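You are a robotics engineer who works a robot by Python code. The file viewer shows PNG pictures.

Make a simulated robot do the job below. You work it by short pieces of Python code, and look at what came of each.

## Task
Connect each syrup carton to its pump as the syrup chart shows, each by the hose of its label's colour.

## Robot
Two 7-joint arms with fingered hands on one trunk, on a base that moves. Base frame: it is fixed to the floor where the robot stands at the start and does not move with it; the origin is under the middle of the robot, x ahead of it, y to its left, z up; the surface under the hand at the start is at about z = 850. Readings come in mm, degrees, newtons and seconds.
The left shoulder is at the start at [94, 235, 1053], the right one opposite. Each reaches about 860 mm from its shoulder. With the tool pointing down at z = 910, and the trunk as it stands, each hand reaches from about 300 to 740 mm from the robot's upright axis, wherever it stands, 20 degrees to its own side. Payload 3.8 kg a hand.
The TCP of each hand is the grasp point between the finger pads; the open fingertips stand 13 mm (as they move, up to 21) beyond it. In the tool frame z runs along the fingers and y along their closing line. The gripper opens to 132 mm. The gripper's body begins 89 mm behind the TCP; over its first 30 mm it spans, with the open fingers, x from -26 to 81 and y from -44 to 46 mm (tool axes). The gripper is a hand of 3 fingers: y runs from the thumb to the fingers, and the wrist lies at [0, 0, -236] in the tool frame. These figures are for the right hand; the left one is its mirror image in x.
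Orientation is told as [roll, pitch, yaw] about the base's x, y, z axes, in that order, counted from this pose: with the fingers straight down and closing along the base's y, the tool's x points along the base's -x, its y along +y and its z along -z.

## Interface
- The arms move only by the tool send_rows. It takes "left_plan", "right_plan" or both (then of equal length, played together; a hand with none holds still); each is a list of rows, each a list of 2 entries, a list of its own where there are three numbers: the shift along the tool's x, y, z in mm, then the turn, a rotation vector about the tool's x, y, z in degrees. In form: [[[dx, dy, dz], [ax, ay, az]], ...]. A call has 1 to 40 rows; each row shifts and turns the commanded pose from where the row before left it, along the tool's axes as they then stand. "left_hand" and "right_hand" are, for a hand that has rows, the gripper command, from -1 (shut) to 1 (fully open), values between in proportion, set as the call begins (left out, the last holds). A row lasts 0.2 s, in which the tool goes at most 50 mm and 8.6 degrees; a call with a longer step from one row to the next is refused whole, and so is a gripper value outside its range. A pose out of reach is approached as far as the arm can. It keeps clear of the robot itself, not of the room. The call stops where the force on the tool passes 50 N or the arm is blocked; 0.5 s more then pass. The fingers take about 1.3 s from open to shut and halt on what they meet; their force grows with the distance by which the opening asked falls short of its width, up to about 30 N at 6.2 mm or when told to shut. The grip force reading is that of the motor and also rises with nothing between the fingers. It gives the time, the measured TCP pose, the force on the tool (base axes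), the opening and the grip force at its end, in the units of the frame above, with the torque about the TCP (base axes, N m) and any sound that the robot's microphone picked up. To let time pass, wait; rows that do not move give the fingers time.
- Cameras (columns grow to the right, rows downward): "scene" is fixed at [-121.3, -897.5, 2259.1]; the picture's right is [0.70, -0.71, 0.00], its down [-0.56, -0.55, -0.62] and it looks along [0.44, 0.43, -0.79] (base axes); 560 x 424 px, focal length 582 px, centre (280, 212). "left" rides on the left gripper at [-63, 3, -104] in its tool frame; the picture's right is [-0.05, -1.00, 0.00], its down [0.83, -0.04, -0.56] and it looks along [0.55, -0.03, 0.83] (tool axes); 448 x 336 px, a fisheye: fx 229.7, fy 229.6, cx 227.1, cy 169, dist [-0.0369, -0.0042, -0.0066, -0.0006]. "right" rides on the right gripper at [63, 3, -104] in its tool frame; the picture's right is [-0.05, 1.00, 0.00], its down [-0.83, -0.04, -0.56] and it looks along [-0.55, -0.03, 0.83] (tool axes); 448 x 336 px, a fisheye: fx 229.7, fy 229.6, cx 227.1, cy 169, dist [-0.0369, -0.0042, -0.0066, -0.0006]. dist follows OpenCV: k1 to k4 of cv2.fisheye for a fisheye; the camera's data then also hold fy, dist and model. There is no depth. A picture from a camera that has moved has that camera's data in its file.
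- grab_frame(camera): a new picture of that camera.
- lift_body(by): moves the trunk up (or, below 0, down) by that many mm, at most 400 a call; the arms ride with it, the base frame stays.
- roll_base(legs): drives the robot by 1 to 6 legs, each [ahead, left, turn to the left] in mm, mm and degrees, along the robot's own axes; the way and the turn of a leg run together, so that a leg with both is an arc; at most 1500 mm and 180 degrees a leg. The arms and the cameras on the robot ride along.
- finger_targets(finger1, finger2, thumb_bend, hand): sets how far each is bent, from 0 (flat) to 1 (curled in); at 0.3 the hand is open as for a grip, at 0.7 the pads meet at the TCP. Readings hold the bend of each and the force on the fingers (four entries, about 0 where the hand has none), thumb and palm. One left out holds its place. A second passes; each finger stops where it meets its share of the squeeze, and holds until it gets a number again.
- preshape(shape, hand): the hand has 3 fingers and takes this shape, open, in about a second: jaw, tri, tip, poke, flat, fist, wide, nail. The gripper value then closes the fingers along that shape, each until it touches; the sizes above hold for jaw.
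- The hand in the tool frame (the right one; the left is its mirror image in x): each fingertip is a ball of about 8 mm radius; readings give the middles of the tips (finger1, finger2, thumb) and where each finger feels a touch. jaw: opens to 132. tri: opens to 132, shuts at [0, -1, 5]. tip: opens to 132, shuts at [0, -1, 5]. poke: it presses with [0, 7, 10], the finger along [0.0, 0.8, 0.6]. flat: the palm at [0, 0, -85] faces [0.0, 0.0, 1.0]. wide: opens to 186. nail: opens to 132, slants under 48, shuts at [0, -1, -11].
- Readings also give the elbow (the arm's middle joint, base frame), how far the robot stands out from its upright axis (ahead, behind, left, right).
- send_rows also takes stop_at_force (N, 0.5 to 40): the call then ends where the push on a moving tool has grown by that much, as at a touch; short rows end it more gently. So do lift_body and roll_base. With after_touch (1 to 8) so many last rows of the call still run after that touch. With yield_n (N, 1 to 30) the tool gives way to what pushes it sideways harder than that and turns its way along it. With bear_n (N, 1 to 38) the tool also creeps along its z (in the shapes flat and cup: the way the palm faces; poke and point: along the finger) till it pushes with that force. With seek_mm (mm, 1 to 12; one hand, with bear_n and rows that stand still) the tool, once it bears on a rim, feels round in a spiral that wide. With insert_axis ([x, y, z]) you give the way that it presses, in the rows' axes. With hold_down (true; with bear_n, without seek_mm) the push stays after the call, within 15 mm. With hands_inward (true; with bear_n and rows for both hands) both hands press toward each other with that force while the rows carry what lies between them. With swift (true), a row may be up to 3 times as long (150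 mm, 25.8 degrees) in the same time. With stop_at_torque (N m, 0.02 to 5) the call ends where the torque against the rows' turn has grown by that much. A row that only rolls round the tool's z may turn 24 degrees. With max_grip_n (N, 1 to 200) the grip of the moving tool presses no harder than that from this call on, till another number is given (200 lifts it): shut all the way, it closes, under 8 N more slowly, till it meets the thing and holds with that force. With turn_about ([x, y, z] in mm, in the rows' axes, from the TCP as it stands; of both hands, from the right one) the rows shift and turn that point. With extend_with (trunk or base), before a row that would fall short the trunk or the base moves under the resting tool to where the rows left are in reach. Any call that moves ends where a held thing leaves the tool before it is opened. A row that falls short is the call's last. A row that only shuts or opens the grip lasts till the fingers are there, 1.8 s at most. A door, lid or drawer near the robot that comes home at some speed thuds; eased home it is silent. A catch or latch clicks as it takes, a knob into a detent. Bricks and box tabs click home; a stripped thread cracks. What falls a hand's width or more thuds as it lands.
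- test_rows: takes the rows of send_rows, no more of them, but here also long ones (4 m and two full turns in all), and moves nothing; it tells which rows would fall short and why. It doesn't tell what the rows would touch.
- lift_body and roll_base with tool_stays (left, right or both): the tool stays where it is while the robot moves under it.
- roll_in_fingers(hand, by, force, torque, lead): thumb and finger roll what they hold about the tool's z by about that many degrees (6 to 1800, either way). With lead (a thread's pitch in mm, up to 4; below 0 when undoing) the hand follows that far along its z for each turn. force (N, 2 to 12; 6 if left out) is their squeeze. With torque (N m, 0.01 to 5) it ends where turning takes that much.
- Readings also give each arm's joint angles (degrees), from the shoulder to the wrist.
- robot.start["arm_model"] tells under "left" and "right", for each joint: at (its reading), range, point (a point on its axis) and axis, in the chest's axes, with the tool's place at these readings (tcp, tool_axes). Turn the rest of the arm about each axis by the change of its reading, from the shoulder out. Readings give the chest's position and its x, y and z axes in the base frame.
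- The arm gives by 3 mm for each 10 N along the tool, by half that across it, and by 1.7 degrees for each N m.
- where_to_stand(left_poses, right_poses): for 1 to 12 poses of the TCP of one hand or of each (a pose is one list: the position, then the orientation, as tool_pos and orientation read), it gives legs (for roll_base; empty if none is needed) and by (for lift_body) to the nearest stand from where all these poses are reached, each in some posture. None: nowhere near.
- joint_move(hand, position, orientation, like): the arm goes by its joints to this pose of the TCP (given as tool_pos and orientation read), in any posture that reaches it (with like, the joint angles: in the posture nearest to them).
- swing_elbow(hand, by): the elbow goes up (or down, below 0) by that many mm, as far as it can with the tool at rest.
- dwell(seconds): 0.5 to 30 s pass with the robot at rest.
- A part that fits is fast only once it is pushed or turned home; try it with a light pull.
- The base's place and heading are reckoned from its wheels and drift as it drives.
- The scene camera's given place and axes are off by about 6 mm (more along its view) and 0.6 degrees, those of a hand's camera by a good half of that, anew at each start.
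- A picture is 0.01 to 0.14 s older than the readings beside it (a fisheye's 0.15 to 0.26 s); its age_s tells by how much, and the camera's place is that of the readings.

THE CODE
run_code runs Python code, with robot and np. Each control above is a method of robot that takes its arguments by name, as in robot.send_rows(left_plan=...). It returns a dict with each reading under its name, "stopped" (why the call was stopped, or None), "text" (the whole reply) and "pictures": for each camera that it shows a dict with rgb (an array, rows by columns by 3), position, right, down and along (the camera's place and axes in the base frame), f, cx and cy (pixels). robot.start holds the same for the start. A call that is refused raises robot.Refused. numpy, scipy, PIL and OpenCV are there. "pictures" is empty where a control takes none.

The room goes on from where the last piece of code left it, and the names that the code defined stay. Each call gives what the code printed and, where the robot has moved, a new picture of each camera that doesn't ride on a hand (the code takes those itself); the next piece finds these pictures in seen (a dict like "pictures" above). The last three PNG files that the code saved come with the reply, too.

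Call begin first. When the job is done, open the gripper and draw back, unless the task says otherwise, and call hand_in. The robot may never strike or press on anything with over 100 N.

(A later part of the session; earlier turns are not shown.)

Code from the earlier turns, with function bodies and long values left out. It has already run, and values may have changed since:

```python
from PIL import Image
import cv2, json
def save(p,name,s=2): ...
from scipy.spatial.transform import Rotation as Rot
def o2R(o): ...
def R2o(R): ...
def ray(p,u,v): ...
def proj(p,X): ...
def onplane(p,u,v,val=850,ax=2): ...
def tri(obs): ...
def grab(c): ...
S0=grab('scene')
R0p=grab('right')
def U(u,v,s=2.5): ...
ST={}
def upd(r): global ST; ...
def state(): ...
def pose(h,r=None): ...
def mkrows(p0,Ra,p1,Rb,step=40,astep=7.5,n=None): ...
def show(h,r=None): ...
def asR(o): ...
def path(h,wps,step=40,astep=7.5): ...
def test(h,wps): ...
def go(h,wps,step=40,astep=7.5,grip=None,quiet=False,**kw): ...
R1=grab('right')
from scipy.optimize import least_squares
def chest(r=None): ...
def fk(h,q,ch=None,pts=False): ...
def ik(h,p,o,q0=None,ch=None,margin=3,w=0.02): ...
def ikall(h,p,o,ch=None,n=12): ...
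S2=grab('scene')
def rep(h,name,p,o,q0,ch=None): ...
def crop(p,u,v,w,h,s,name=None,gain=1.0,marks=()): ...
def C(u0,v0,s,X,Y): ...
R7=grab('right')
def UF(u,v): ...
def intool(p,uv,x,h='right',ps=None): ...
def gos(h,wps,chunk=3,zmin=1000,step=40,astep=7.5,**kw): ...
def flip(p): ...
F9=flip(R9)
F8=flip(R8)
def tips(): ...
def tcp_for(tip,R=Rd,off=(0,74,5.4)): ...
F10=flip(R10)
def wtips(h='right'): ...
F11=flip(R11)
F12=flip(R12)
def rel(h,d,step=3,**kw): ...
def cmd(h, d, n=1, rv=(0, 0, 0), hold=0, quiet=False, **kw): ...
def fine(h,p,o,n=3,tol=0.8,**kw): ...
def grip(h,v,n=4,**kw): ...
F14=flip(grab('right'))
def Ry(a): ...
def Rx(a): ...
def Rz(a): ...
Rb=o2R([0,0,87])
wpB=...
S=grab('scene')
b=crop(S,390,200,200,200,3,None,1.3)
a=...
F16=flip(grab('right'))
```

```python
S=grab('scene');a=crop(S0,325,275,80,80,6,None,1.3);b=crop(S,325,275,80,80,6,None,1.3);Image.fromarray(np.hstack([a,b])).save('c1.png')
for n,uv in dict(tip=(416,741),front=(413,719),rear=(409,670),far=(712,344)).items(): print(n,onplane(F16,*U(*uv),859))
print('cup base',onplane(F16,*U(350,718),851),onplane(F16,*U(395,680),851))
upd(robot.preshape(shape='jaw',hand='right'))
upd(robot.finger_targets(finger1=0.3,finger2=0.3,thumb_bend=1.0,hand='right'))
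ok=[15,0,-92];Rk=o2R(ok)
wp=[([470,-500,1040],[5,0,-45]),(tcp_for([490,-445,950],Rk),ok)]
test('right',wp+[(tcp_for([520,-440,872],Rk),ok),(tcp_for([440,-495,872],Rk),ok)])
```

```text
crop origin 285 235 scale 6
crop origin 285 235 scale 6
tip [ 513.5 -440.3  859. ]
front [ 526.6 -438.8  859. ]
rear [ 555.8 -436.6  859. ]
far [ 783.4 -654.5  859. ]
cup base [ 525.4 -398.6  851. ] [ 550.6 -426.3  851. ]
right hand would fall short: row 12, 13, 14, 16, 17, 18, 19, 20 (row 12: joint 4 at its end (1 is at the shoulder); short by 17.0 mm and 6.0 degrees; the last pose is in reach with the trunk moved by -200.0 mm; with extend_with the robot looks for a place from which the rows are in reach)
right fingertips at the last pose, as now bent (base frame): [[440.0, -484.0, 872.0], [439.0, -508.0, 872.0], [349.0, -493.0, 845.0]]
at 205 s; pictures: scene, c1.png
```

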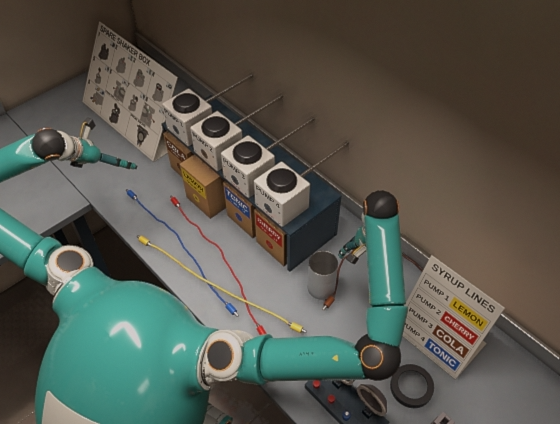

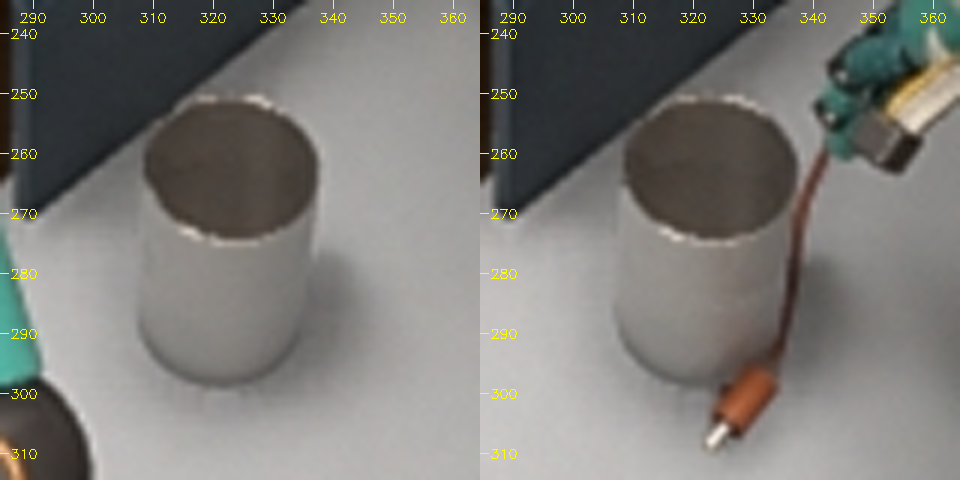

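```python
gos('right',[([540,-470,1080],[0,-15,0])])
upd(robot.roll_base(legs=[[0,0,-16],[-46,0,0]]));print(ST['robot x, y, heading']);show('right');show('left');tips()
ok=[15,0,-92];Rk=o2R(ok)
wp=[([440,-500,1040],[5,-5,-45]),(tcp_for([490,-450,950],Rk),ok)]
test('right',wp+[(tcp_for([535,-450,876],Rk),ok),(tcp_for([450,-490,876],Rk),ok)])
```

```text
right t 205.7 pos [538.6, -469.4, 1082.9] ori [-0.2, -14.9, -0.1] F [0.7, -0.4, -0.3] M [0.02, 0.01, 0.0] w 41.6 gf 0.3 J [152.6, 105.3, -83.0, 117.0, 110.4, -108.0, -28.6] elb [351.3, -701.2, 1171.3]  
[1.1, -236.9, 0.2]
right t 208.0 pos [410.3, -595.2, 1083.5] ori [0.0, -14.7, -15.9] F [-0.2, 0.1, -0.4] M [0.02, 0.01, -0.01] w 48.5 gf 0.1 J [152.6, 105.3, -83.0, 116.8, 110.6, -108.0, -28.9] elb [165.7, -768.9, 1172.6]  
left t 208.0 pos [399.1, 89.4, 1130.2] ori [0.2, -39.9, -0.1] F [-0.3, 0.2, 0.5] M [0.03, 0.01, 0.0] w 131.9 gf 0.2 J [107.3, 121.0, -27.2, 130.1, -69.7, 88.0, -41.1] elb [80.1, 294.9, 1172.1]  
[[12.2, 74.2, 6.4], [-11.7, 74.1, 5.2], [0.7, 28.0, -36.5]] [0.3, 0.3, 1.0] None
right hand would fall short: row 18 (row 18: joint 4 at its end (1 is at the shoulder); short by 28.0 mm and 0.0 degrees; another posture of the arm reaches the last pose; with extend_with the robot looks for a place from which the rows are in reach)
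right fingertips at the last pose, as now bent (base frame): [[450.0, -479.0, 875.0], [449.0, -503.0, 875.0], [394.0, -489.0, 905.0]]
at 208 s; pictures: scene
```

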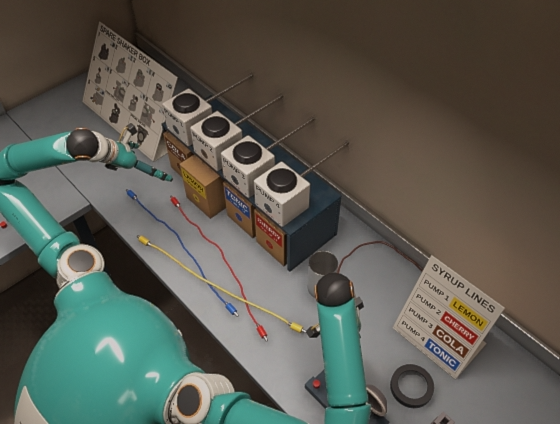

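```python
upd(robot.roll_base(legs=[[-50,0,0]]));print(ST['robot x, y, heading'])
gos('right',[([430,-500,1040],[5,-5,-45]),(tcp_for([490,-455,930],Rk),ok)],zmin=1020)
print(wtips())
F17=flip(grab('right'));save(F17,'right.png',2.5)
```

```text
[-52.1, -241.0, -0.0]
right t 213.5 pos [418.1, -451.5, 916.7] ori [14.9, -0.1, -92.0] F [-0.2, -0.7, -1.4] M [-0.03, 0.04, 0.0] w 48.9 gf 0.0 J [138.8, 85.0, -96.3, 127.7, 95.2, -76.8, 73.0] elb [223.1, -711.0, 1179.4]  
[[ 491.8 -441.8  929.6]
 [ 490.6 -465.7  930.7]
 [ 435.  -452.4  960.7]]
at 214 s; pictures: scene, right.png
```

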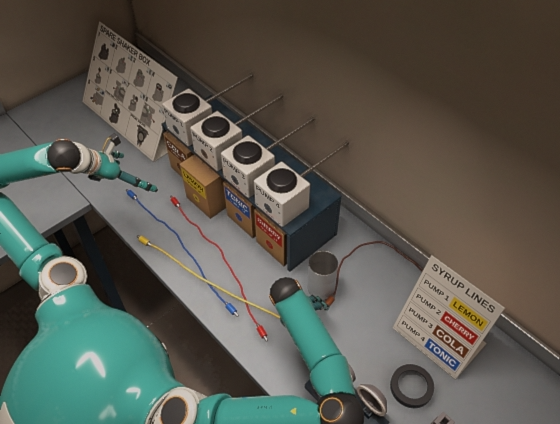

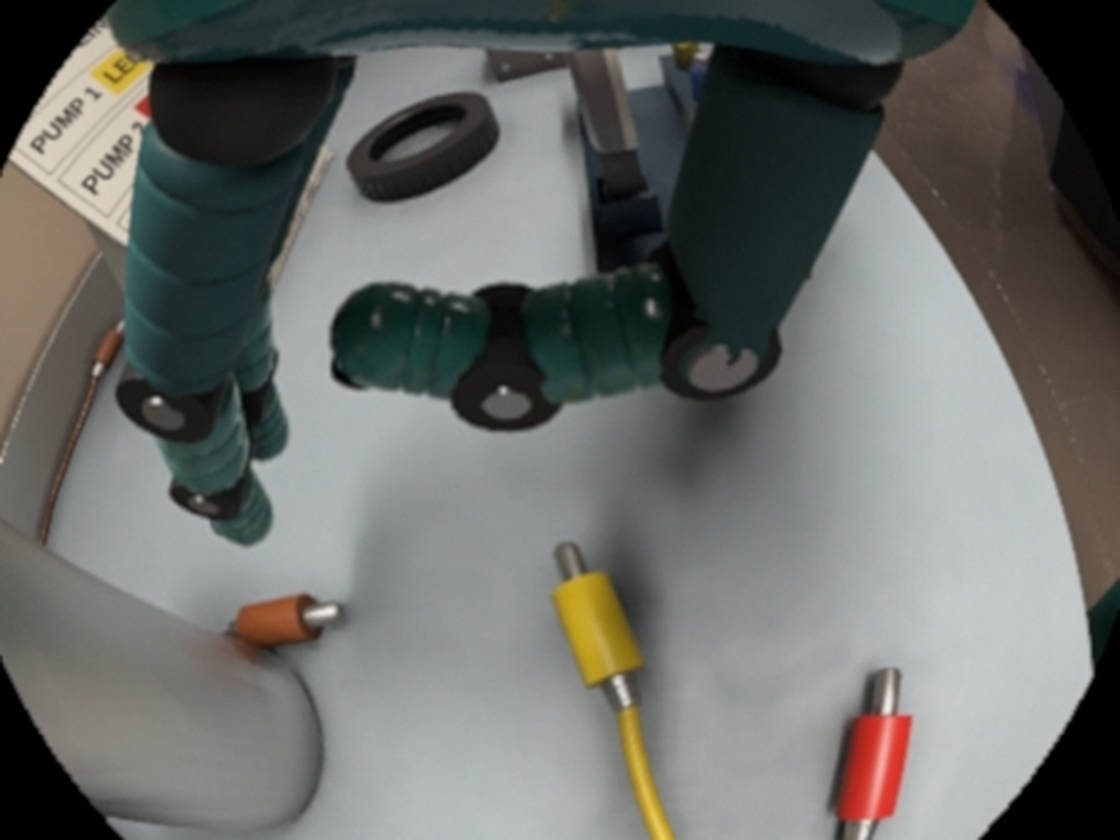

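```python
for n,uv in dict(tip=(339,611),front=(311,616),rear=(243,625),yel=(598,628),ytip=(567,549)).items(): print(n,onplane(F17,*U(*uv),859))
pts=np.array([onplane(F17,*U(*uv),851)[:2] for uv in [(280,655),(312,700),(324,750),(313,795),(285,825)]]);print(pts)
A=np.c_[2*pts,np.ones(len(pts))];s=np.linalg.lstsq(A,(pts**2).sum(1),rcond=None)[0];print(s[:2],np.sqrt(s[2]+s[:2]@s[:2]))
upd(robot.finger_targets(finger2=0.5,hand='right'));tips()
```

```text
tip [ 509.2 -439.2  859. ]
front [ 521.5 -438.1  859. ]
rear [ 555.9 -435.5  859. ]
yel [ 422.3 -424.4  859. ]
ytip [ 428.8 -450.2  859. ]
[[ 542.3 -425.5]
 [ 526.2 -408.5]
 [ 521.1 -390.1]
 [ 526.9 -372.4]
 [ 541.1 -358. ]]
[ 559.7 -391.4] 38.155954448075526
[[12.2, 74.2, 6.4], [-11.6, 56.0, 8.1], [0.6, 26.0, -40.3]] [0.3, 0.41, 1.0] None
at 215 s; pictures: scene
```

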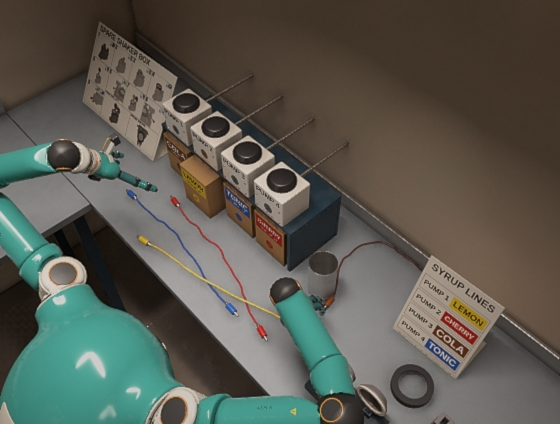

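```python
upd(robot.finger_targets(finger2=0.3,hand='right'));tips()
f1=(12.2,74.2,6)
fine('right',tcp_for([529,-438,890],Rk,f1),ok,step=10,stop_at_force=3)
print(wtips())
rel('right',[0,0,-18],step=2,stop_at_force=2)
print(wtips(),ST['right_finger forces'])
F17=flip(grab('right'));crop(F17,110,200,160,120,6,'c1.png',1.3)
```

```text
[[12.2, 74.2, 6.4], [-12.0, 73.1, 5.5], [0.2, 27.7, -37.6]] [0.3, 0.31, 1.0] None
right t 219.5 pos [454.1, -447.4, 876.7] ori [15.0, -0.1, -91.7] F [-0.4, -0.1, 0.5] M [0.02, -0.02, 0.01] w 49.7 gf 0.0 J [132.6, 80.0, -97.8, 121.7, 89.9, -71.9, 71.7] elb [252.5, -698.0, 1165.4]  
[[ 527.8 -437.4  889.7]
 [ 526.4 -462.1  890.8]
 [ 471.1 -447.6  920.2]]
right t 222.0 pos [454.0, -445.2, 860.1] ori [15.2, 0.1, -91.7] F [0.6, 0.2, 0.4] M [0.03, -0.08, 0.0] w 49.5 gf 0.4 J [129.9, 79.5, -97.8, 122.1, 87.2, -70.4, 72.9] elb [249.7, -700.6, 1155.0] STOP stopped in row 9 (right hand): the force on the tool changed by as much as was asked; the commanded pose now lies on the row's line, as far along as the tool got
[[ 527.2 -434.5  874.9]
 [ 526.3 -460.   874.4]
 [ 470.9 -445.6  903.6]] [0.9, 0.0, 0.1, 0.1, 0.0, 0.0]
crop origin 30 140 scale 6
at 222 s; pictures: scene, c1.png
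```

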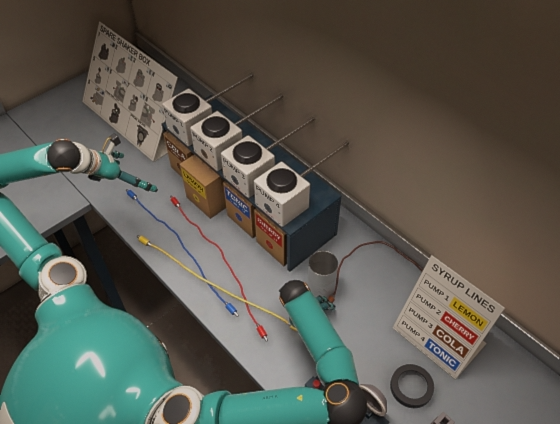

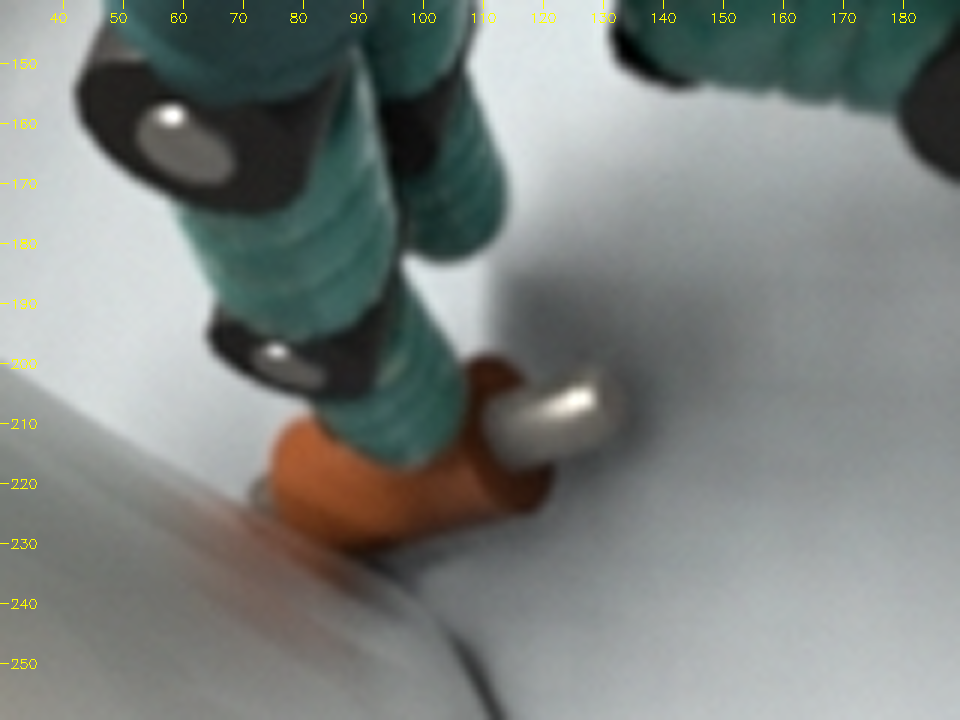

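```python
cmd('right',[1,-1.5,-2],2,hold=3)
cmd('right',[-30,-3,0],8,hold=3)
print(wtips())
F17=flip(grab('right'));crop(F17,110,200,220,160,5,'c1.png',1.3)
```

```text
right t 223.5 pos [456.6, -449.1, 858.7] ori [15.2, 0.1, -91.7] F [0.2, -0.2, 2.2] M [0.02, -0.1, 0.0] w 50.4 gf 0.8 J [129.7, 79.7, -97.9, 121.9, 87.0, -70.2, 72.6] elb [251.0, -700.9, 1155.7]  
   mean F [0.02, -0.11, 1.23] fing [1.8, 0.1, 0.0, 0.0, 0.1, 0.1] 
right t 225.9 pos [427.0, -450.7, 858.8] ori [15.1, 0.1, -91.7] F [-0.2, 1.5, -0.3] M [-0.01, 0.0, 0.04] w 49.6 gf 0.1 J [129.8, 82.6, -97.3, 128.1, 86.2, -71.2, 75.9] elb [239.3, -711.6, 1155.6]  
   mean F [0.1, -0.27, 0.41] fing [0.0, 0.0, 0.0, 0.1, 0.0, 0.0] 
[[ 499.7 -440.   873.6]
 [ 499.3 -465.5  873. ]
 [ 443.9 -451.1  902.3]]
crop origin 0 120 scale 5
at 226 s; pictures: scene, c1.png
```

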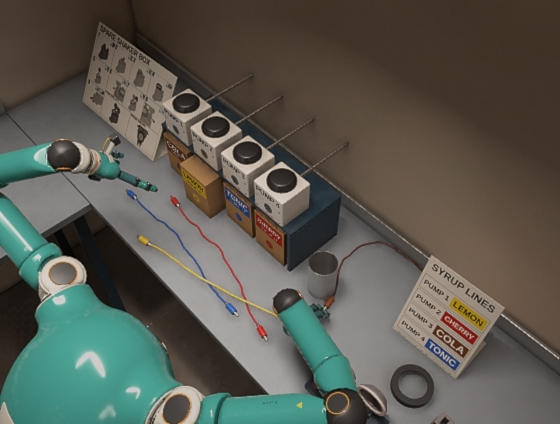

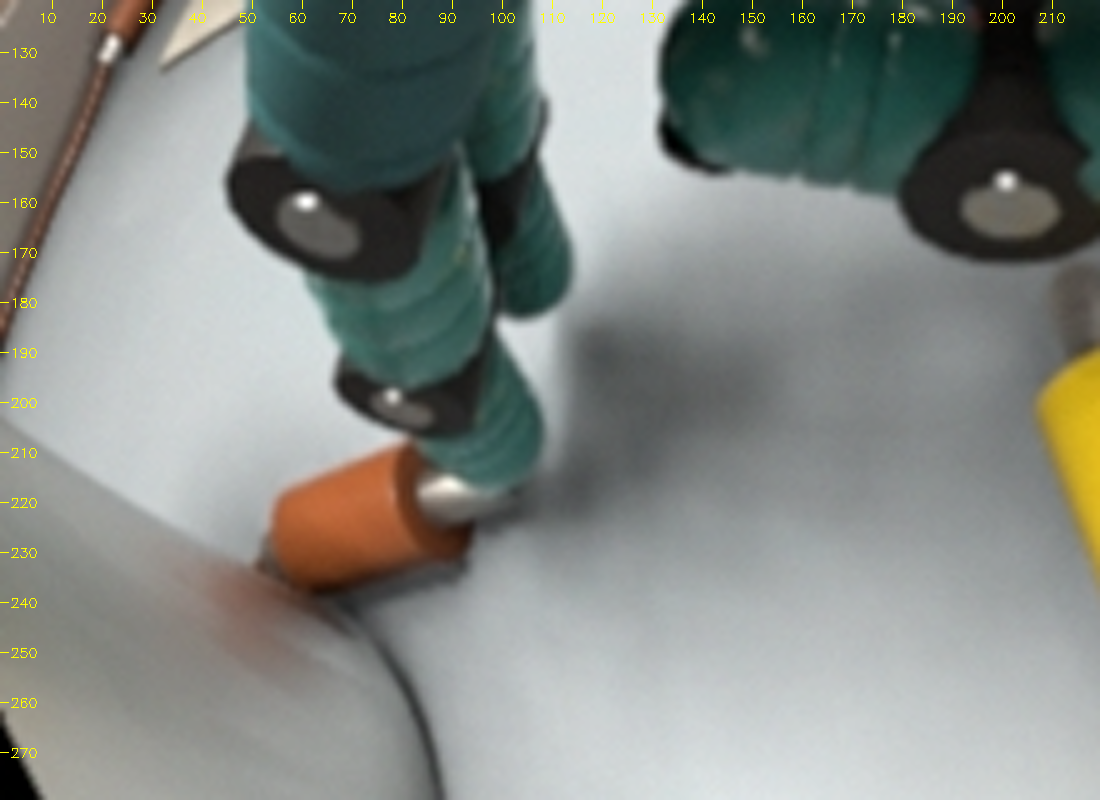

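```python
fr=onplane(F17,*C(0,120,5,432,505),859);re=onplane(F17,*C(0,120,5,298,545),859);print(fr,re)
c=(fr+re)/2+np.array([2,0,0]);
cmd('right',[0,0,12],2,quiet=True)
fine('right',tcp_for([c[0],c[1],886],Rk,f1),ok,step=10,stop_at_force=3)
rel('right',[0,0,-14],step=2,stop_at_force=2)
print(wtips(),ST['right_finger forces'])
cmd('right',[0,0,-3.5],2,hold=3)
cmd('right',[-24,-3,0],8,hold=3)
print(wtips())
F17=flip(grab('right'));crop(F17,110,200,220,160,5,'c1.png',1.3)
```

```text
[ 520.8 -436.2  859. ] [ 552.9 -431.9  859. ]
right t 228.7 pos [464.8, -443.7, 872.7] ori [15.0, -0.1, -92.3] F [-0.1, -0.2, -0.5] M [0.04, -0.01, -0.01] w 49.6 gf 0.0 J [131.0, 78.4, -97.0, 119.0, 89.5, -71.7, 71.1] elb [255.6, -693.8, 1161.9]  
right t 230.6 pos [465.1, -443.1, 859.5] ori [15.2, 0.2, -92.1] F [0.0, -0.3, 2.2] M [0.07, -0.08, -0.03] w 49.9 gf 0.6 J [129.4, 78.0, -97.4, 119.6, 87.4, -70.4, 72.4] elb [256.3, -694.9, 1155.8]  
[[ 539.3 -434.2  874.1]
 [ 537.3 -458.4  873.8]
 [ 482.  -443.7  903. ]] [1.6, 0.0, 0.0, 0.0, 0.0, 0.0]
right t 232.1 pos [466.0, -444.3, 856.8] ori [15.9, -0.1, -92.0] F [0.0, 0.1, 4.6] M [0.04, -0.4, 0.02] w 50.3 gf 2.6 J [129.1, 78.0, -97.5, 120.0, 86.3, -70.2, 73.0] elb [256.7, -693.0, 1152.4]  
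   mean F [-0.64, 0.05, 4.88] fing [4.8, 0.0, 0.0, 0.0, 0.0, 0.0] 
right t 234.8 pos [441.3, -448.1, 857.1] ori [15.7, -0.1, -92.2] F [1.8, 0.1, 2.6] M [0.02, -0.22, 0.01] w 49.9 gf 1.6 J [129.2, 80.7, -97.1, 125.5, 85.4, -71.0, 75.9] elb [246.4, -703.2, 1155.5]  
   mean F [1.01, 0.17, 4.5] fing [2.9, 0.0, 0.1, 0.1, 0.1, 0.0] 
[[ 515.2 -439.1  873.6]
 [ 513.3 -463.4  872.1]
 [ 457.8 -448.5  900.8]]
crop origin 0 120 scale 5
at 235 s; pictures: scene, c1.png
```

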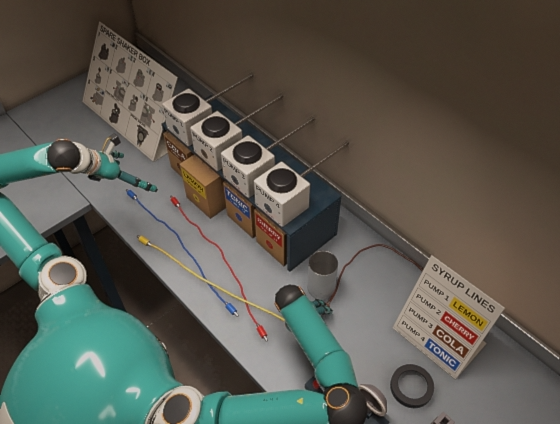

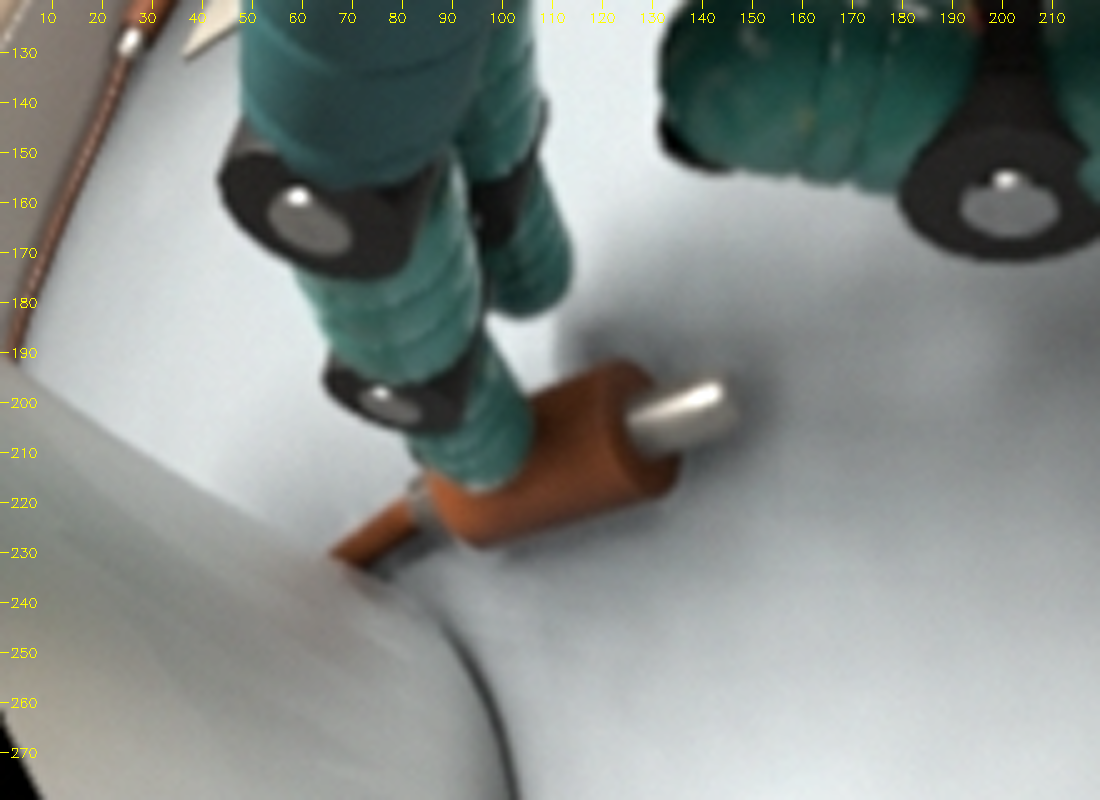

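```python
cmd('right',[0,0,14],3,quiet=True)
if ST['stopped']: cmd('right',[0,0,6],2,quiet=True)
F17=flip(grab('right'))
fine('right',tcp_for([514,-439,884],Rk),ok,step=10,stop_at_force=3)
rel('right',[0,0,-18],step=2,stop_at_force=2)
print(wtips(),ST['right_finger forces'])
cmd('right',[0,0,-3.5],2,hold=3)
cmd('right',[-45,-55,0],16,hold=3)
print(wtips())
F17=flip(grab('right'));crop(F17,110,200,220,160,5,'c1.png',1.3)
```

```text
right t 238.0 pos [440.2, -436.6, 870.9] ori [14.8, 0.1, -92.2] F [-0.5, 0.0, 0.9] M [0.03, 0.02, 0.04] w 50.7 gf 0.1 J [130.2, 79.4, -95.4, 124.5, 88.3, -72.8, 75.8] elb [251.2, -700.5, 1159.2]  
right t 240.2 pos [440.8, -436.9, 855.5] ori [15.0, 0.1, -92.2] F [1.2, -0.8, 1.5] M [0.0, -0.16, -0.03] w 50.7 gf 1.0 J [130.9, 79.1, -98.1, 125.1, 86.6, -70.8, 77.0] elb [252.7, -697.7, 1155.3] STOP stopped in row 9 (right hand): the force on the tool changed by as much as was asked; the commanded pose now lies on the row's line, as far along as the tool got
[[ 514.4 -427.7  868.9]
 [ 512.1 -451.7  868.7]
 [ 456.4 -437.6  900.2]] [0.6, 1.9, 0.0, 0.0, 0.1, 0.0]
right t 241.3 pos [440.9, -437.0, 853.9] ori [15.2, 0.2, -92.4] F [0.2, 0.1, 3.9] M [-0.06, -0.25, -0.08] w 50.9 gf 1.6 J [130.6, 79.0, -98.2, 125.4, 85.9, -70.6, 77.6] elb [257.6, -695.2, 1156.6]  
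   mean F [-0.62, -0.62, 4.28] fing [1.2, 3.0, 0.0, 0.0, 0.0, 0.0] 
right t 245.1 pos [397.1, -490.0, 854.2] ori [15.4, 0.2, -91.9] F [0.8, 1.5, 1.6] M [-0.03, -0.17, 0.01] w 51.6 gf 1.0 J [129.2, 92.6, -97.9, 135.1, 84.6, -70.9, 73.3] elb [191.8, -743.5, 1147.5] STOP stopped in row 17 (right hand): the held thing left the tool; the commanded pose is now the measured one
   mean F None fing [2.0, 0.1, 0.0, 0.1, 0.0, 0.0] 
[[ 473.7 -481.4  871.7]
 [ 469.8 -504.6  869.1]
 [ 412.3 -490.7  899. ]]
crop origin 0 120 scale 5
at 245 s; pictures: scene, c1.png
```

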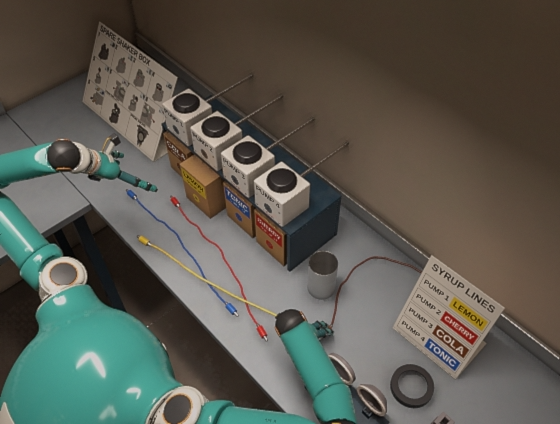

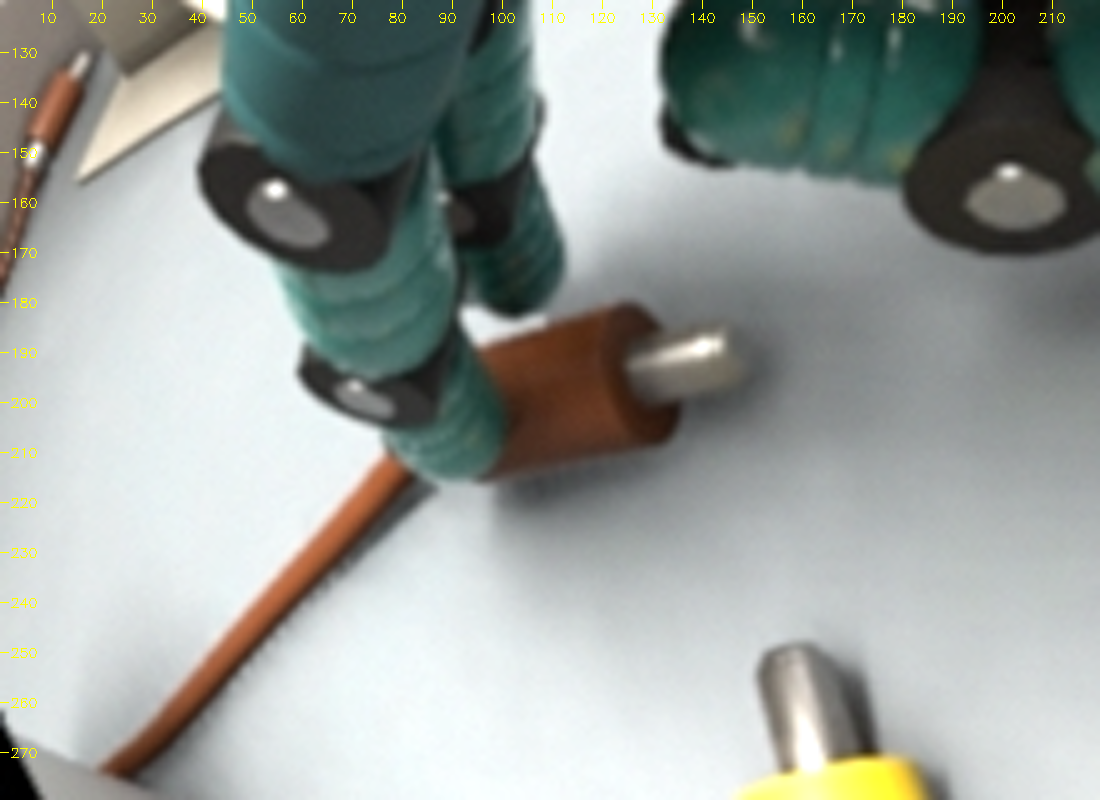

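```python
cmd('right',[0,0,14],3,quiet=True)
gos('right',[([400,-470,960],[5,0,-85]),([420,-440,960],[0,-6,-76])],zmin=1020)
if ST['stopped']: gos('right',[([400,-470,960],[5,0,-85]),([420,-440,960],[0,-6,-76])],zmin=1020)
go('right',[([405,-440,960],[0,-6,-76])])
upd(robot.preshape(shape='jaw',hand='right'))
grip('right',-0.45)
fine('right',[420,-420,900],[0,-6,-76])
F18=flip(grab('right'));crop(F18,224,200,150,130,6,'c1.png',1.1)
```

```text
right t 248.2 pos [421.3, -441.2, 961.4] ori [0.1, -6.1, -76.2] F [0.0, -0.3, -0.1] M [0.03, -0.05, 0.01] w 48.9 gf 0.1 J [140.6, 74.9, -91.4, 110.9, 110.5, -93.1, 49.9] elb [261.4, -672.7, 1193.3]  
right t 248.9 pos [403.8, -440.5, 958.7] ori [0.0, -6.2, -75.7] F [-0.3, -0.2, -0.5] M [0.04, 0.02, 0.0] w 48.9 gf 0.1 J [140.7, 76.5, -90.9, 114.9, 110.8, -92.8, 51.9] elb [254.6, -679.0, 1192.9]  
right t 252.4 pos [405.0, -440.8, 958.2] ori [-0.1, -6.2, -75.7] F [-0.6, 0.8, -0.1] M [-0.02, 0.01, 0.01] w 35.7 gf 0.0 J [140.6, 76.4, -90.9, 114.7, 110.9, -92.8, 51.8] elb [254.6, -679.0, 1192.9]  
   tips [[12.3, 26.4, 4.7], [-12.1, 26.0, 4.8], [0.3, -28.2, 4.1]] [0.0, 0.0, 0.0, 0.0, 0.0, 0.1]
right t 254.5 pos [419.1, -421.0, 899.9] ori [-0.2, -6.2, -76.1] F [1.0, 0.6, 0.1] M [0.0, -0.03, -0.01] w 35.7 gf 0.1 J [135.3, 71.2, -94.1, 114.4, 105.4, -86.0, 55.2] elb [280.7, -659.7, 1174.1]  
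crop origin 149 135 scale 6
at 254 s; pictures: scene, c1.png
```

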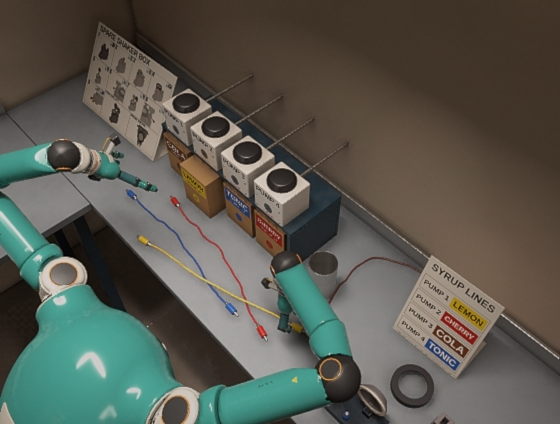

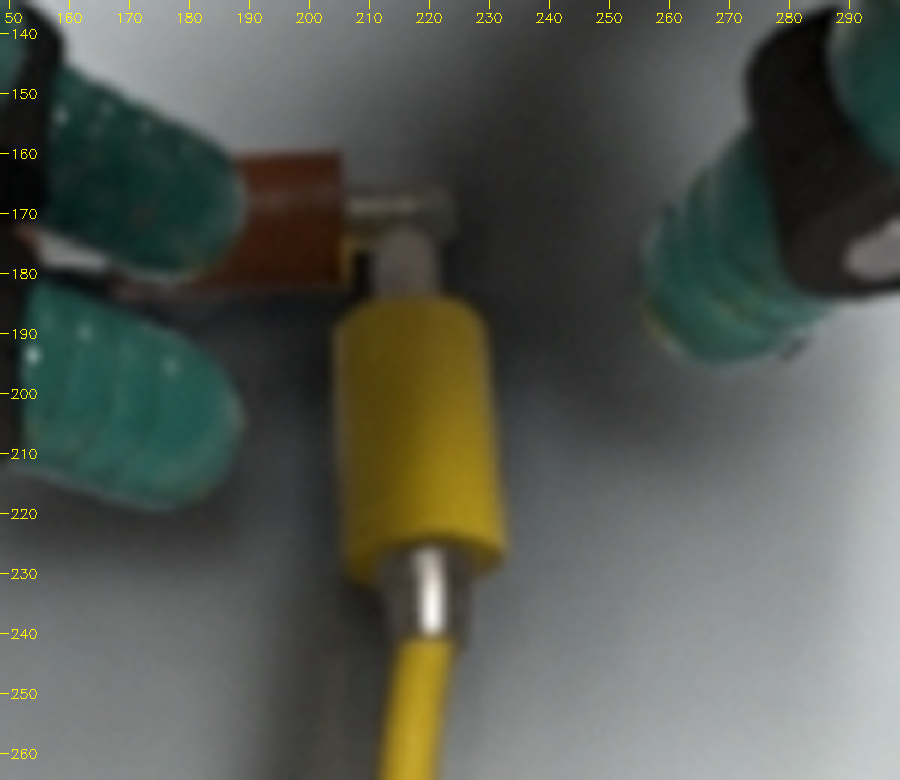

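```python
from scipy.ndimage import map_coordinates, gaussian_filter
from scipy.optimize import minimize
from scipy.spatial import ConvexHull
def projN(p,X):
    d=np.atleast_2d(X)-p['position'];x,y,z=d@p['right'],d@p['down'],d@p['along']
    r=np.hypot(x,y)+1e-9;t=np.arctan2(r,z);k=p['dist']
    td=t*(1+k[0]*t**2+k[1]*t**4+k[2]*t**6+k[3]*t**8)
    return np.c_[p['cx']+p['f']*td*x/r,p['cy']+p['fy']*td*y/r]
def cscore(p,col):
    a=gaussian_filter(p['rgb'].astype(float),(0.5,0.5,0));r,g,b=a[...,0],a[...,1],a[...,2];s=r+g+b+40
    if col=='yellow': return np.clip((np.minimum(r,g*1.15)-b)/s/0.25,0,1)
    if col=='red': return np.clip((r-np.maximum(g,b))/s/0.35,0,1)
    if col=='brown': return np.clip((r-(g+b)/2)/s/0.25,0,1)
    if col=='blue': return np.clip((b-g)/s/0.16,0,1)
PR,PL,PINL,PINR=8.4,30.,14.,3.9
def circ(c,a,r,n=48):
    e1=np.cross(a,[0.01,0.02,1.]);e1/=np.linalg.norm(e1);e2=np.cross(a,e1);t=np.linspace(0,2*np.pi,n,endpoint=False)
    return c+r*(np.outer(np.cos(t),e1)+np.outer(np.sin(t),e2))
def outline(p,c,a,R=None,L=None,n=90):
    R=R or PR;L=L or PL
    P=projN(p,np.vstack([circ(c+a*L/2,a,R),circ(c-a*L/2,a,R)]));H=P[ConvexHull(P).vertices];H=np.vstack([H,H[:1]])
    s=np.r_[0,np.cumsum(np.linalg.norm(np.diff(H,axis=0),axis=1))];t=np.linspace(0,s[-1],n,endpoint=False)
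    Q=np.c_[np.interp(t,s,H[:,0]),np.interp(t,s,H[:,1])];T=np.roll(Q,-1,0)-np.roll(Q,1,0);T/=np.linalg.norm(T,axis=1)[:,None]
    N=np.c_[T[:,1],-T[:,0]]
    if ((Q-Q.mean(0))*N).sum()<0:N=-N
    return Q,N
def escore(S,Q,N,w):
    f=lambda P:map_coordinates(S,[P[:,1],P[:,0]],order=1,mode='nearest')
    return np.mean([np.mean(f(Q-N*k)-f(Q+N*k)) for k in w])
def dirv(yaw,el): y,e=np.radians([yaw,el]);return np.array([np.cos(y)*np.cos(e),np.sin(y)*np.cos(e),np.sin(e)])
def fitplug(ps,col,c0,yaw0,el0=0,free='xyh',R=None,L=None):
    if isinstance(ps,dict):ps=[ps]
    Ss=[cscore(p,col) for p in ps]
    v0=dict(x=c0[0],y=c0[1],z=c0[2],h=yaw0,e=el0,R=R or PR,L=L or PL);sc=dict(x=1,y=1,z=1,h=3,e=3,R=.4,L=1)
    def un(u):
        v=dict(v0)
        for k,a in zip(free,u):v[k]=v0[k]+a*sc[k]
        return v
    def f(u,w):
        v=un(u);return -np.mean([escore(S,*outline(p,np.array([v['x'],v['y'],v['z']]),dirv(v['h'],v['e']),v['R'],v['L']),w) for p,S in zip(ps,Ss)])
    u=np.zeros(len(free))
    for w,st in [((2,4,7),2.5),((0.7,1.5,2.5),.8),((0.7,1.5),.4)]:
        s=minimize(f,u,args=(w,),method='Nelder-Mead',options=dict(initial_simplex=np.vstack([u,u+st*np.eye(len(u))]),xatol=.02,fatol=1e-5,maxfev=500));u=s.x
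    v=un(u);v['score']=-s.fun;v['c']=np.array([v['x'],v['y'],v['z']]);v['a']=dirv(v['h'],v['e'])
    print('fit',col,v['c'],'yaw %.1f el %.1f R %.2f L %.1f score %.2f'%(v['h'],v['e'],v['R'],v['L'],v['score']))
    return v
def overlay(p,v,w=130,h=130,s=6,name=None,gain=1.2,extra=(),ctr=None):
    c,a=v['c'],v['a'];uv=projN(p,c)[0] if ctr is None else ctr
    u0=int(max(0,min(448-w,round(uv[0]-w/2))));v0=int(max(0,min(336-h,round(uv[1]-h/2))))
    im=crop(p,u0+w/2,v0+h/2,w,h,s,None,gain,marks=extra)
    def dr(P,col):
        for q in P: cv2.circle(im,(int((q[0]-u0+.5)*s),int((q[1]-v0+.5)*s)),1,col,-1)
    dr(outline(p,c,a,v['R'],v['L'])[0],(255,255,255));dr(projN(p,circ(c+a*(v['L']/2+PINL),a,PINR,20)),(255,0,255))
    if name:Image.fromarray(im).save(name)
    return im
ZP=858.9
v=fitplug(F18,'yellow',onplane(F18,218,207,ZP),-76,free='xyhRL')
vb=fitplug(F14,'brown',[748,-401,ZP],-93,free='xyhRL')
Image.fromarray(np.hstack([overlay(F18,v,100,110),overlay(F14,vb,100,110)])).save('c1.png')
```

```text
fit yellow [ 420.2 -426.4  858.9] yaw -75.8 el 0.0 R 8.94 L 24.5 score 0.45
fit brown [ 748.8 -399.6  858.9] yaw -92.3 el 0.0 R 7.38 L 25.6 score 0.40
crop origin 168 150 scale 6
crop origin 171 126 scale 6
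at 254 s; pictures: c1.png
```

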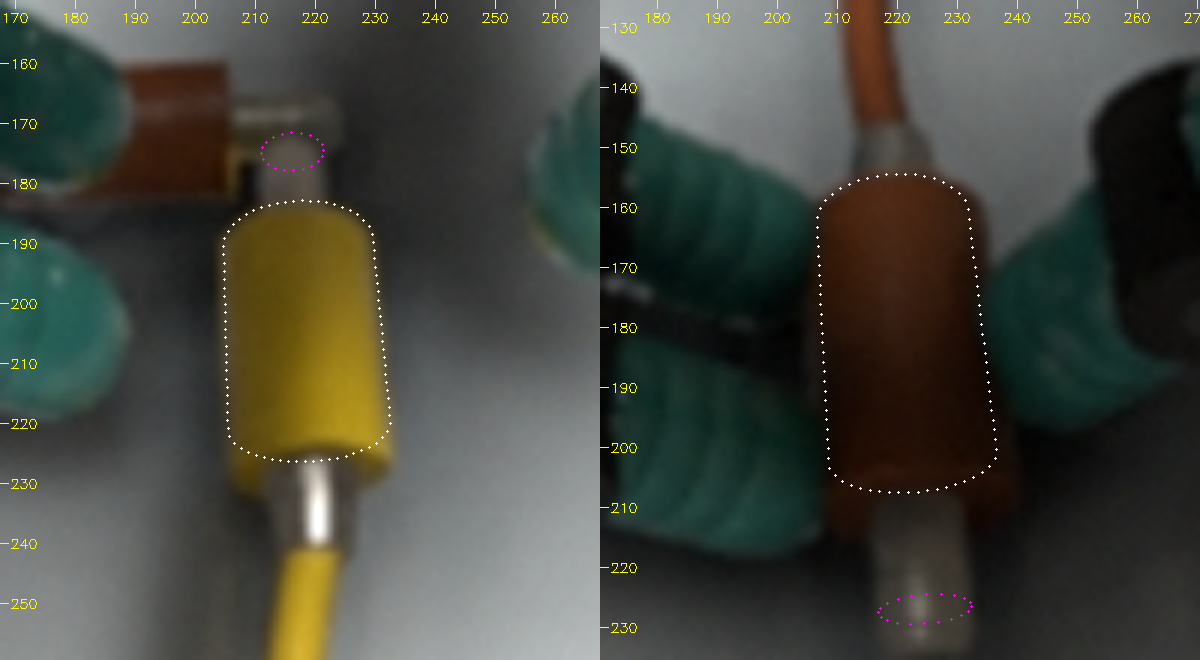

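```python
def occl(p,c,a,L,Q):
    sgn=1 if (p['position']-c)@a>0 else -1
    r=5.6 if sgn<0 else 4.8
    P=projN(p,np.vstack([circ(c+sgn*a*L/2,a,r,12),circ(c+sgn*a*(L/2+16),a,r,12)]));E=ConvexHull(P).equations
    return (Q@E[:,:2].T+E[:,2]).max(1)>0
def fitplug(ps,col,c0,yaw0,el0=0,free='xyh',R=None,L=None,frame=None,quiet=False):
    if isinstance(ps,dict):ps=[ps]
    Ss=[cscore(p,col) for p in ps]
    Gs=[]
    for p in ps:
        a=np.sqrt(gaussian_filter(p['rgb'].astype(float),(0.5,0.5,0))+8);Gs.append([a[...,0]-a[...,1],a[...,1]-a[...,2],.35*a.sum(2)/1.7])
    v0=dict(x=c0[0],y=c0[1],z=c0[2],h=yaw0,e=el0,R=R or PR,L=L or PL);sc=dict(x=1,y=1,z=1,h=3,e=3,R=.4,L=1)
    def un(u):
        v=dict(v0)
        for k,a in zip(free,u):v[k]=v0[k]+a*sc[k]
        return v
    def f(u,w,mode):
        v=un(u);c=np.array([v['x'],v['y'],v['z']]);a=dirv(v['h'],v['e']);t=0
        for p,S,G in zip(ps,Ss,Gs):
            Q,N=outline(p,c,a,v['R'],v['L']);m=occl(p,c,a,v['L'],Q);Q,N=Q[m],N[m]
            if mode==0:t+=escore(S,Q,N,w)
            else:
                g=lambda I,P:map_coordinates(I,[P[:,1],P[:,0]],order=1,mode='nearest')
                t+=np.mean(np.sqrt(sum((g(I,Q-N*w[0])-g(I,Q+N*w[0]))**2 for I in G)))
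        return -t/len(ps)
    u=np.zeros(len(free))
    for w,st,mode in [((2,4,7),2.5,0),((1,2.5),.8,0),((1.0,),.4,1)]:
        s=minimize(f,u,args=(w,mode),method='Nelder-Mead',options=dict(initial_simplex=np.vstack([u,u+st*np.eye(len(u))]),xatol=.02,fatol=1e-5,maxfev=500));u=s.x
    v=un(u);v['score']=-s.fun;v['c']=np.array([v['x'],v['y'],v['z']]);v['a']=dirv(v['h'],v['e'])
    if not quiet:print('fit',col,v['c'],'yaw %.1f el %.1f R %.2f L %.1f score %.2f'%(v['h'],v['e'],v['R'],v['L'],v['score']))
    return v
v=fitplug(F18,'yellow',onplane(F18,218,207,ZP),-76,free='xyhRL')
vb=fitplug(F14,'brown',[748,-401,ZP],-93,free='xyhRL')
fitplug(F18,'yellow',onplane(F18,218,207,ZP),-76,free='xyzhe')
Image.fromarray(np.hstack([overlay(F18,v,100,110),overlay(F14,vb,100,110)])).save('c1.png')
```

```text
fit yellow [ 419.7 -424.   858.9] yaw -76.1 el 0.0 R 8.48 L 28.9 score 1.75
fit brown [ 748.9 -402.4  858.9] yaw -92.6 el 0.0 R 7.96 L 30.5 score 1.15
fit yellow [ 419.8 -424.8  857.2] yaw -76.5 el 3.7 R 8.40 L 30.0 score 1.74
crop origin 168 153 scale 6
crop origin 172 130 scale 6
at 254 s; pictures: c1.png
```

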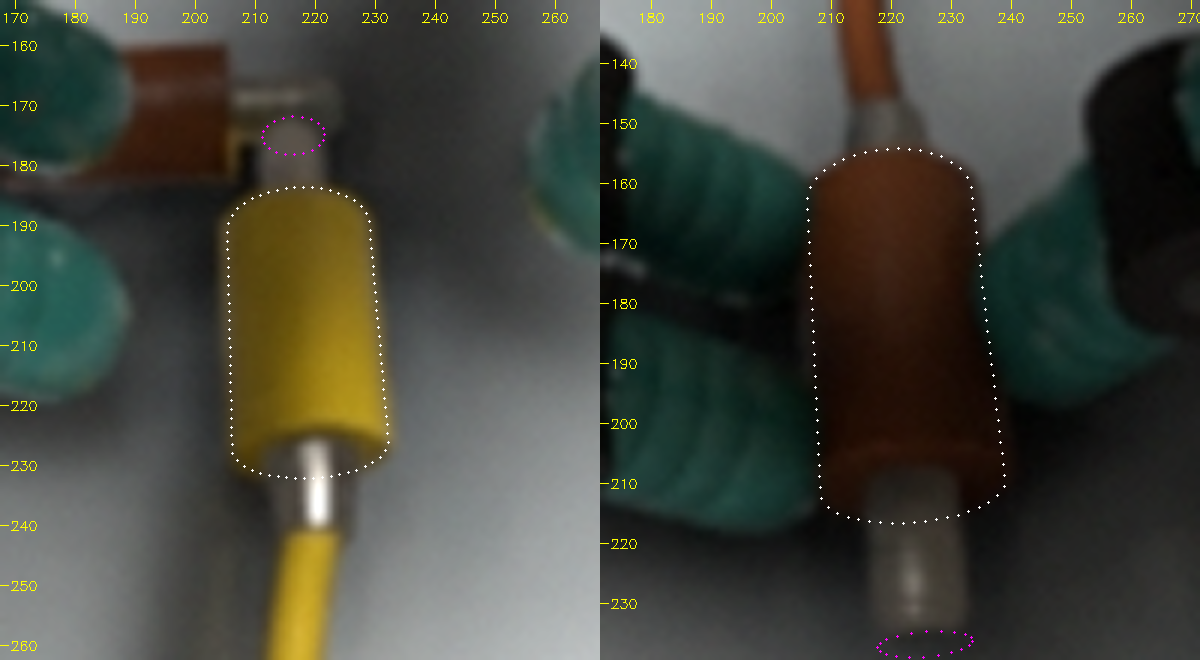

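```python
PR,PL,PINL,PINR=8.3,30.,12.5,4.0
print(projN(F18,wtips()))
# bundle: camera offset (in camera axes) from fixed points seen in several right-hand pictures with the same base place
def adj(p,x):
    q=dict(p);B=np.array([p['right'],p['down'],p['along']]).T
    q['position']=np.array(p['position'])+B@x[:3];B2=B@Rot.from_rotvec(np.radians(x[3:6])).as_matrix()
    q['right'],q['down'],q['along']=B2.T;return q
F0,F1,F7=flip(R0p),flip(R1),flip(R7)
def fl(uv): return (447-uv[0],335-uv[1])
tracks=[[(F0,*fl(U(560,560))),(F1,*fl(U(561,284))),(F7,*U(1042,666))],
[(F0,*fl(U(815,550))),(F1,*fl(U(786,287))),(F7,*U(911,385))],
[(F0,*fl(U(1030,471))),(F1,*fl(U(990,260))),(F7,*U(719,215))],
[(F9,*U(535,427)),(F10,*U(279,643)),(F11,*U(283,700)),(F12,*U(521,692)),(F8,*U(620,470))]]
W=wtips();meas=np.array([[174.4,205.2],[176.4,167.6],[270.4,181.2]])
def res(x):
    r=[]
    for t in tracks:
        ob=[(adj(p,x),u,v) for p,u,v in t];X,_=tri(ob)
        for p,u,v in ob:r+=list((projN(p,X)[0]-[u,v])/1.2)
    r+=[(X[2]-850.5)/1.5]
    r+=list(((projN(adj(F18,x),W)-meas)/1.0).ravel())
    return np.r_[r,x[:3]/2.5,x[3:]/0.35]
s=least_squares(res,np.zeros(6));print(np.round(s.x,2).tolist(),np.round(s.fun,1),(res(np.zeros(6))**2).sum(),2*s.cost)
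XR=s.x
```

```text
[[168.6 201.5]
 [171.9 163.3]
 [268.5 176.9]]
[-1.92, -2.09, -2.57, 0.19, -0.07, 0.16] [ 0.   0.7 -0.8 -0.1  0.8  0.6  0.6  0.6 -0.5 -0.4  0.2 -0.2  0.6  0.2
 -0.5 -0.7 -0.4  0.2 -0.7 -0.7 -0.1  1.2  1.3 -1.2  0.   0.1  0.6 -0.2
 -0.4 -0.8  0.4 -0.1  0.2  0.8 -0.2 -0.8 -0.8 -1.   0.6 -0.2  0.5] 149.29201655655112 15.036662887067143
at 254 s; pictures: none, as the robot has not moved
```

```python
def rc(): return adj(flip(grab('right')),XR)
def inhand(v,h='right'):
    P,R=pose(h);c=R.T@(v['c']-P);a=R.T@v['a'];print('  in tool: c',np.round(c,1),'a',np.round(a,3).tolist(),'tilt %.1f side %.1f'%(np.degrees(np.arcsin(a[2])),np.degrees(np.arcsin(a[1]))));return c,a
def gpose(v,th,back):
    R=o2R([0,-th,v['h']]);c=v['c']-v['a']*back
    p=c-R@np.array([0,-0.4,4.5]);p[2]=858.6+12*np.sin(np.radians(th))+5*np.cos(np.radians(th));return p,R
p=rc();v=fitplug(p,'yellow',[420,-424,ZP],-76)
g,Rg=gpose(v,6,4);print(g)
fine('right',g+[0,0,8],Rg,step=10)
go('right',[(g-[0,0,2],Rg)],step=1.5,stop_at_force=2)
p=rc();v=fitplug(p,'yellow',v['c'],v['h']);inhand(v);a=overlay(p,v,130,110,4)
grip('right',-1,n=5,max_grip_n=7)
p=rc();v=fitplug(p,'yellow',v['c'],v['h']);inhand(v);b=overlay(p,v,130,110,4)
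Image.fromarray(np.hstack([a,b])).save('c1.png')
```

```text
fit yellow [ 422.2 -426.1  858.9] yaw -76.6 el 0.0 R 8.30 L 30.0 score 1.79
[ 421.5 -421.6  864.8]
right t 256.3 pos [421.5, -420.1, 873.9] ori [0.2, -6.1, -76.9] F [-1.0, 0.7, 0.1] M [0.02, -0.01, 0.0] w 35.7 gf 0.0 J [132.3, 70.5, -94.8, 114.9, 102.2, -83.2, 56.6] elb [285.6, -661.1, 1161.7]  
right t 258.5 pos [423.7, -419.6, 865.3] ori [0.3, -6.1, -76.9] F [0.0, -0.6, 1.1] M [0.02, -0.02, 0.02] w 35.7 gf 0.2 J [131.3, 70.3, -95.0, 114.8, 101.3, -82.5, 56.7] elb [288.3, -659.2, 1158.2] STOP stopped in row 8 (right hand): the force on the tool changed by as much as was asked; the commanded pose now lies on the row's line, as far along as the tool got
fit yellow [ 423.3 -425.9  858.9] yaw -75.7 el 0.0 R 8.30 L 30.0 score 1.49
  in tool: c [-5.3 -1.8  7. ] a [-0.994, 0.02, 0.106] tilt 6.1 side 1.1
crop origin 160 124 scale 4
right t 260.6 pos [423.7, -419.6, 865.0] ori [0.2, -6.1, -76.9] F [0.2, 0.2, -0.3] M [-0.02, 0.01, 0.01] w 14.5 gf 7.4 J [131.3, 70.2, -95.0, 114.8, 101.3, -82.5, 56.7] elb [288.1, -659.5, 1159.2]  
   tips [[11.7, 15.3, 5.4], [-11.4, 14.7, 4.5], [0.1, -15.9, 3.7]] [2.9, 3.1, 0.0, 0.0, 6.1, 0.1]
fit yellow [ 425.1 -425.4  858.9] yaw -76.5 el 0.0 R 8.30 L 30.0 score 1.54
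  in tool: c [-5.2  0.   6.7] a [-0.994, 0.006, 0.106] tilt 6.1 side 0.3
crop origin 157 124 scale 4
at 261 s; pictures: scene, c1.png
```

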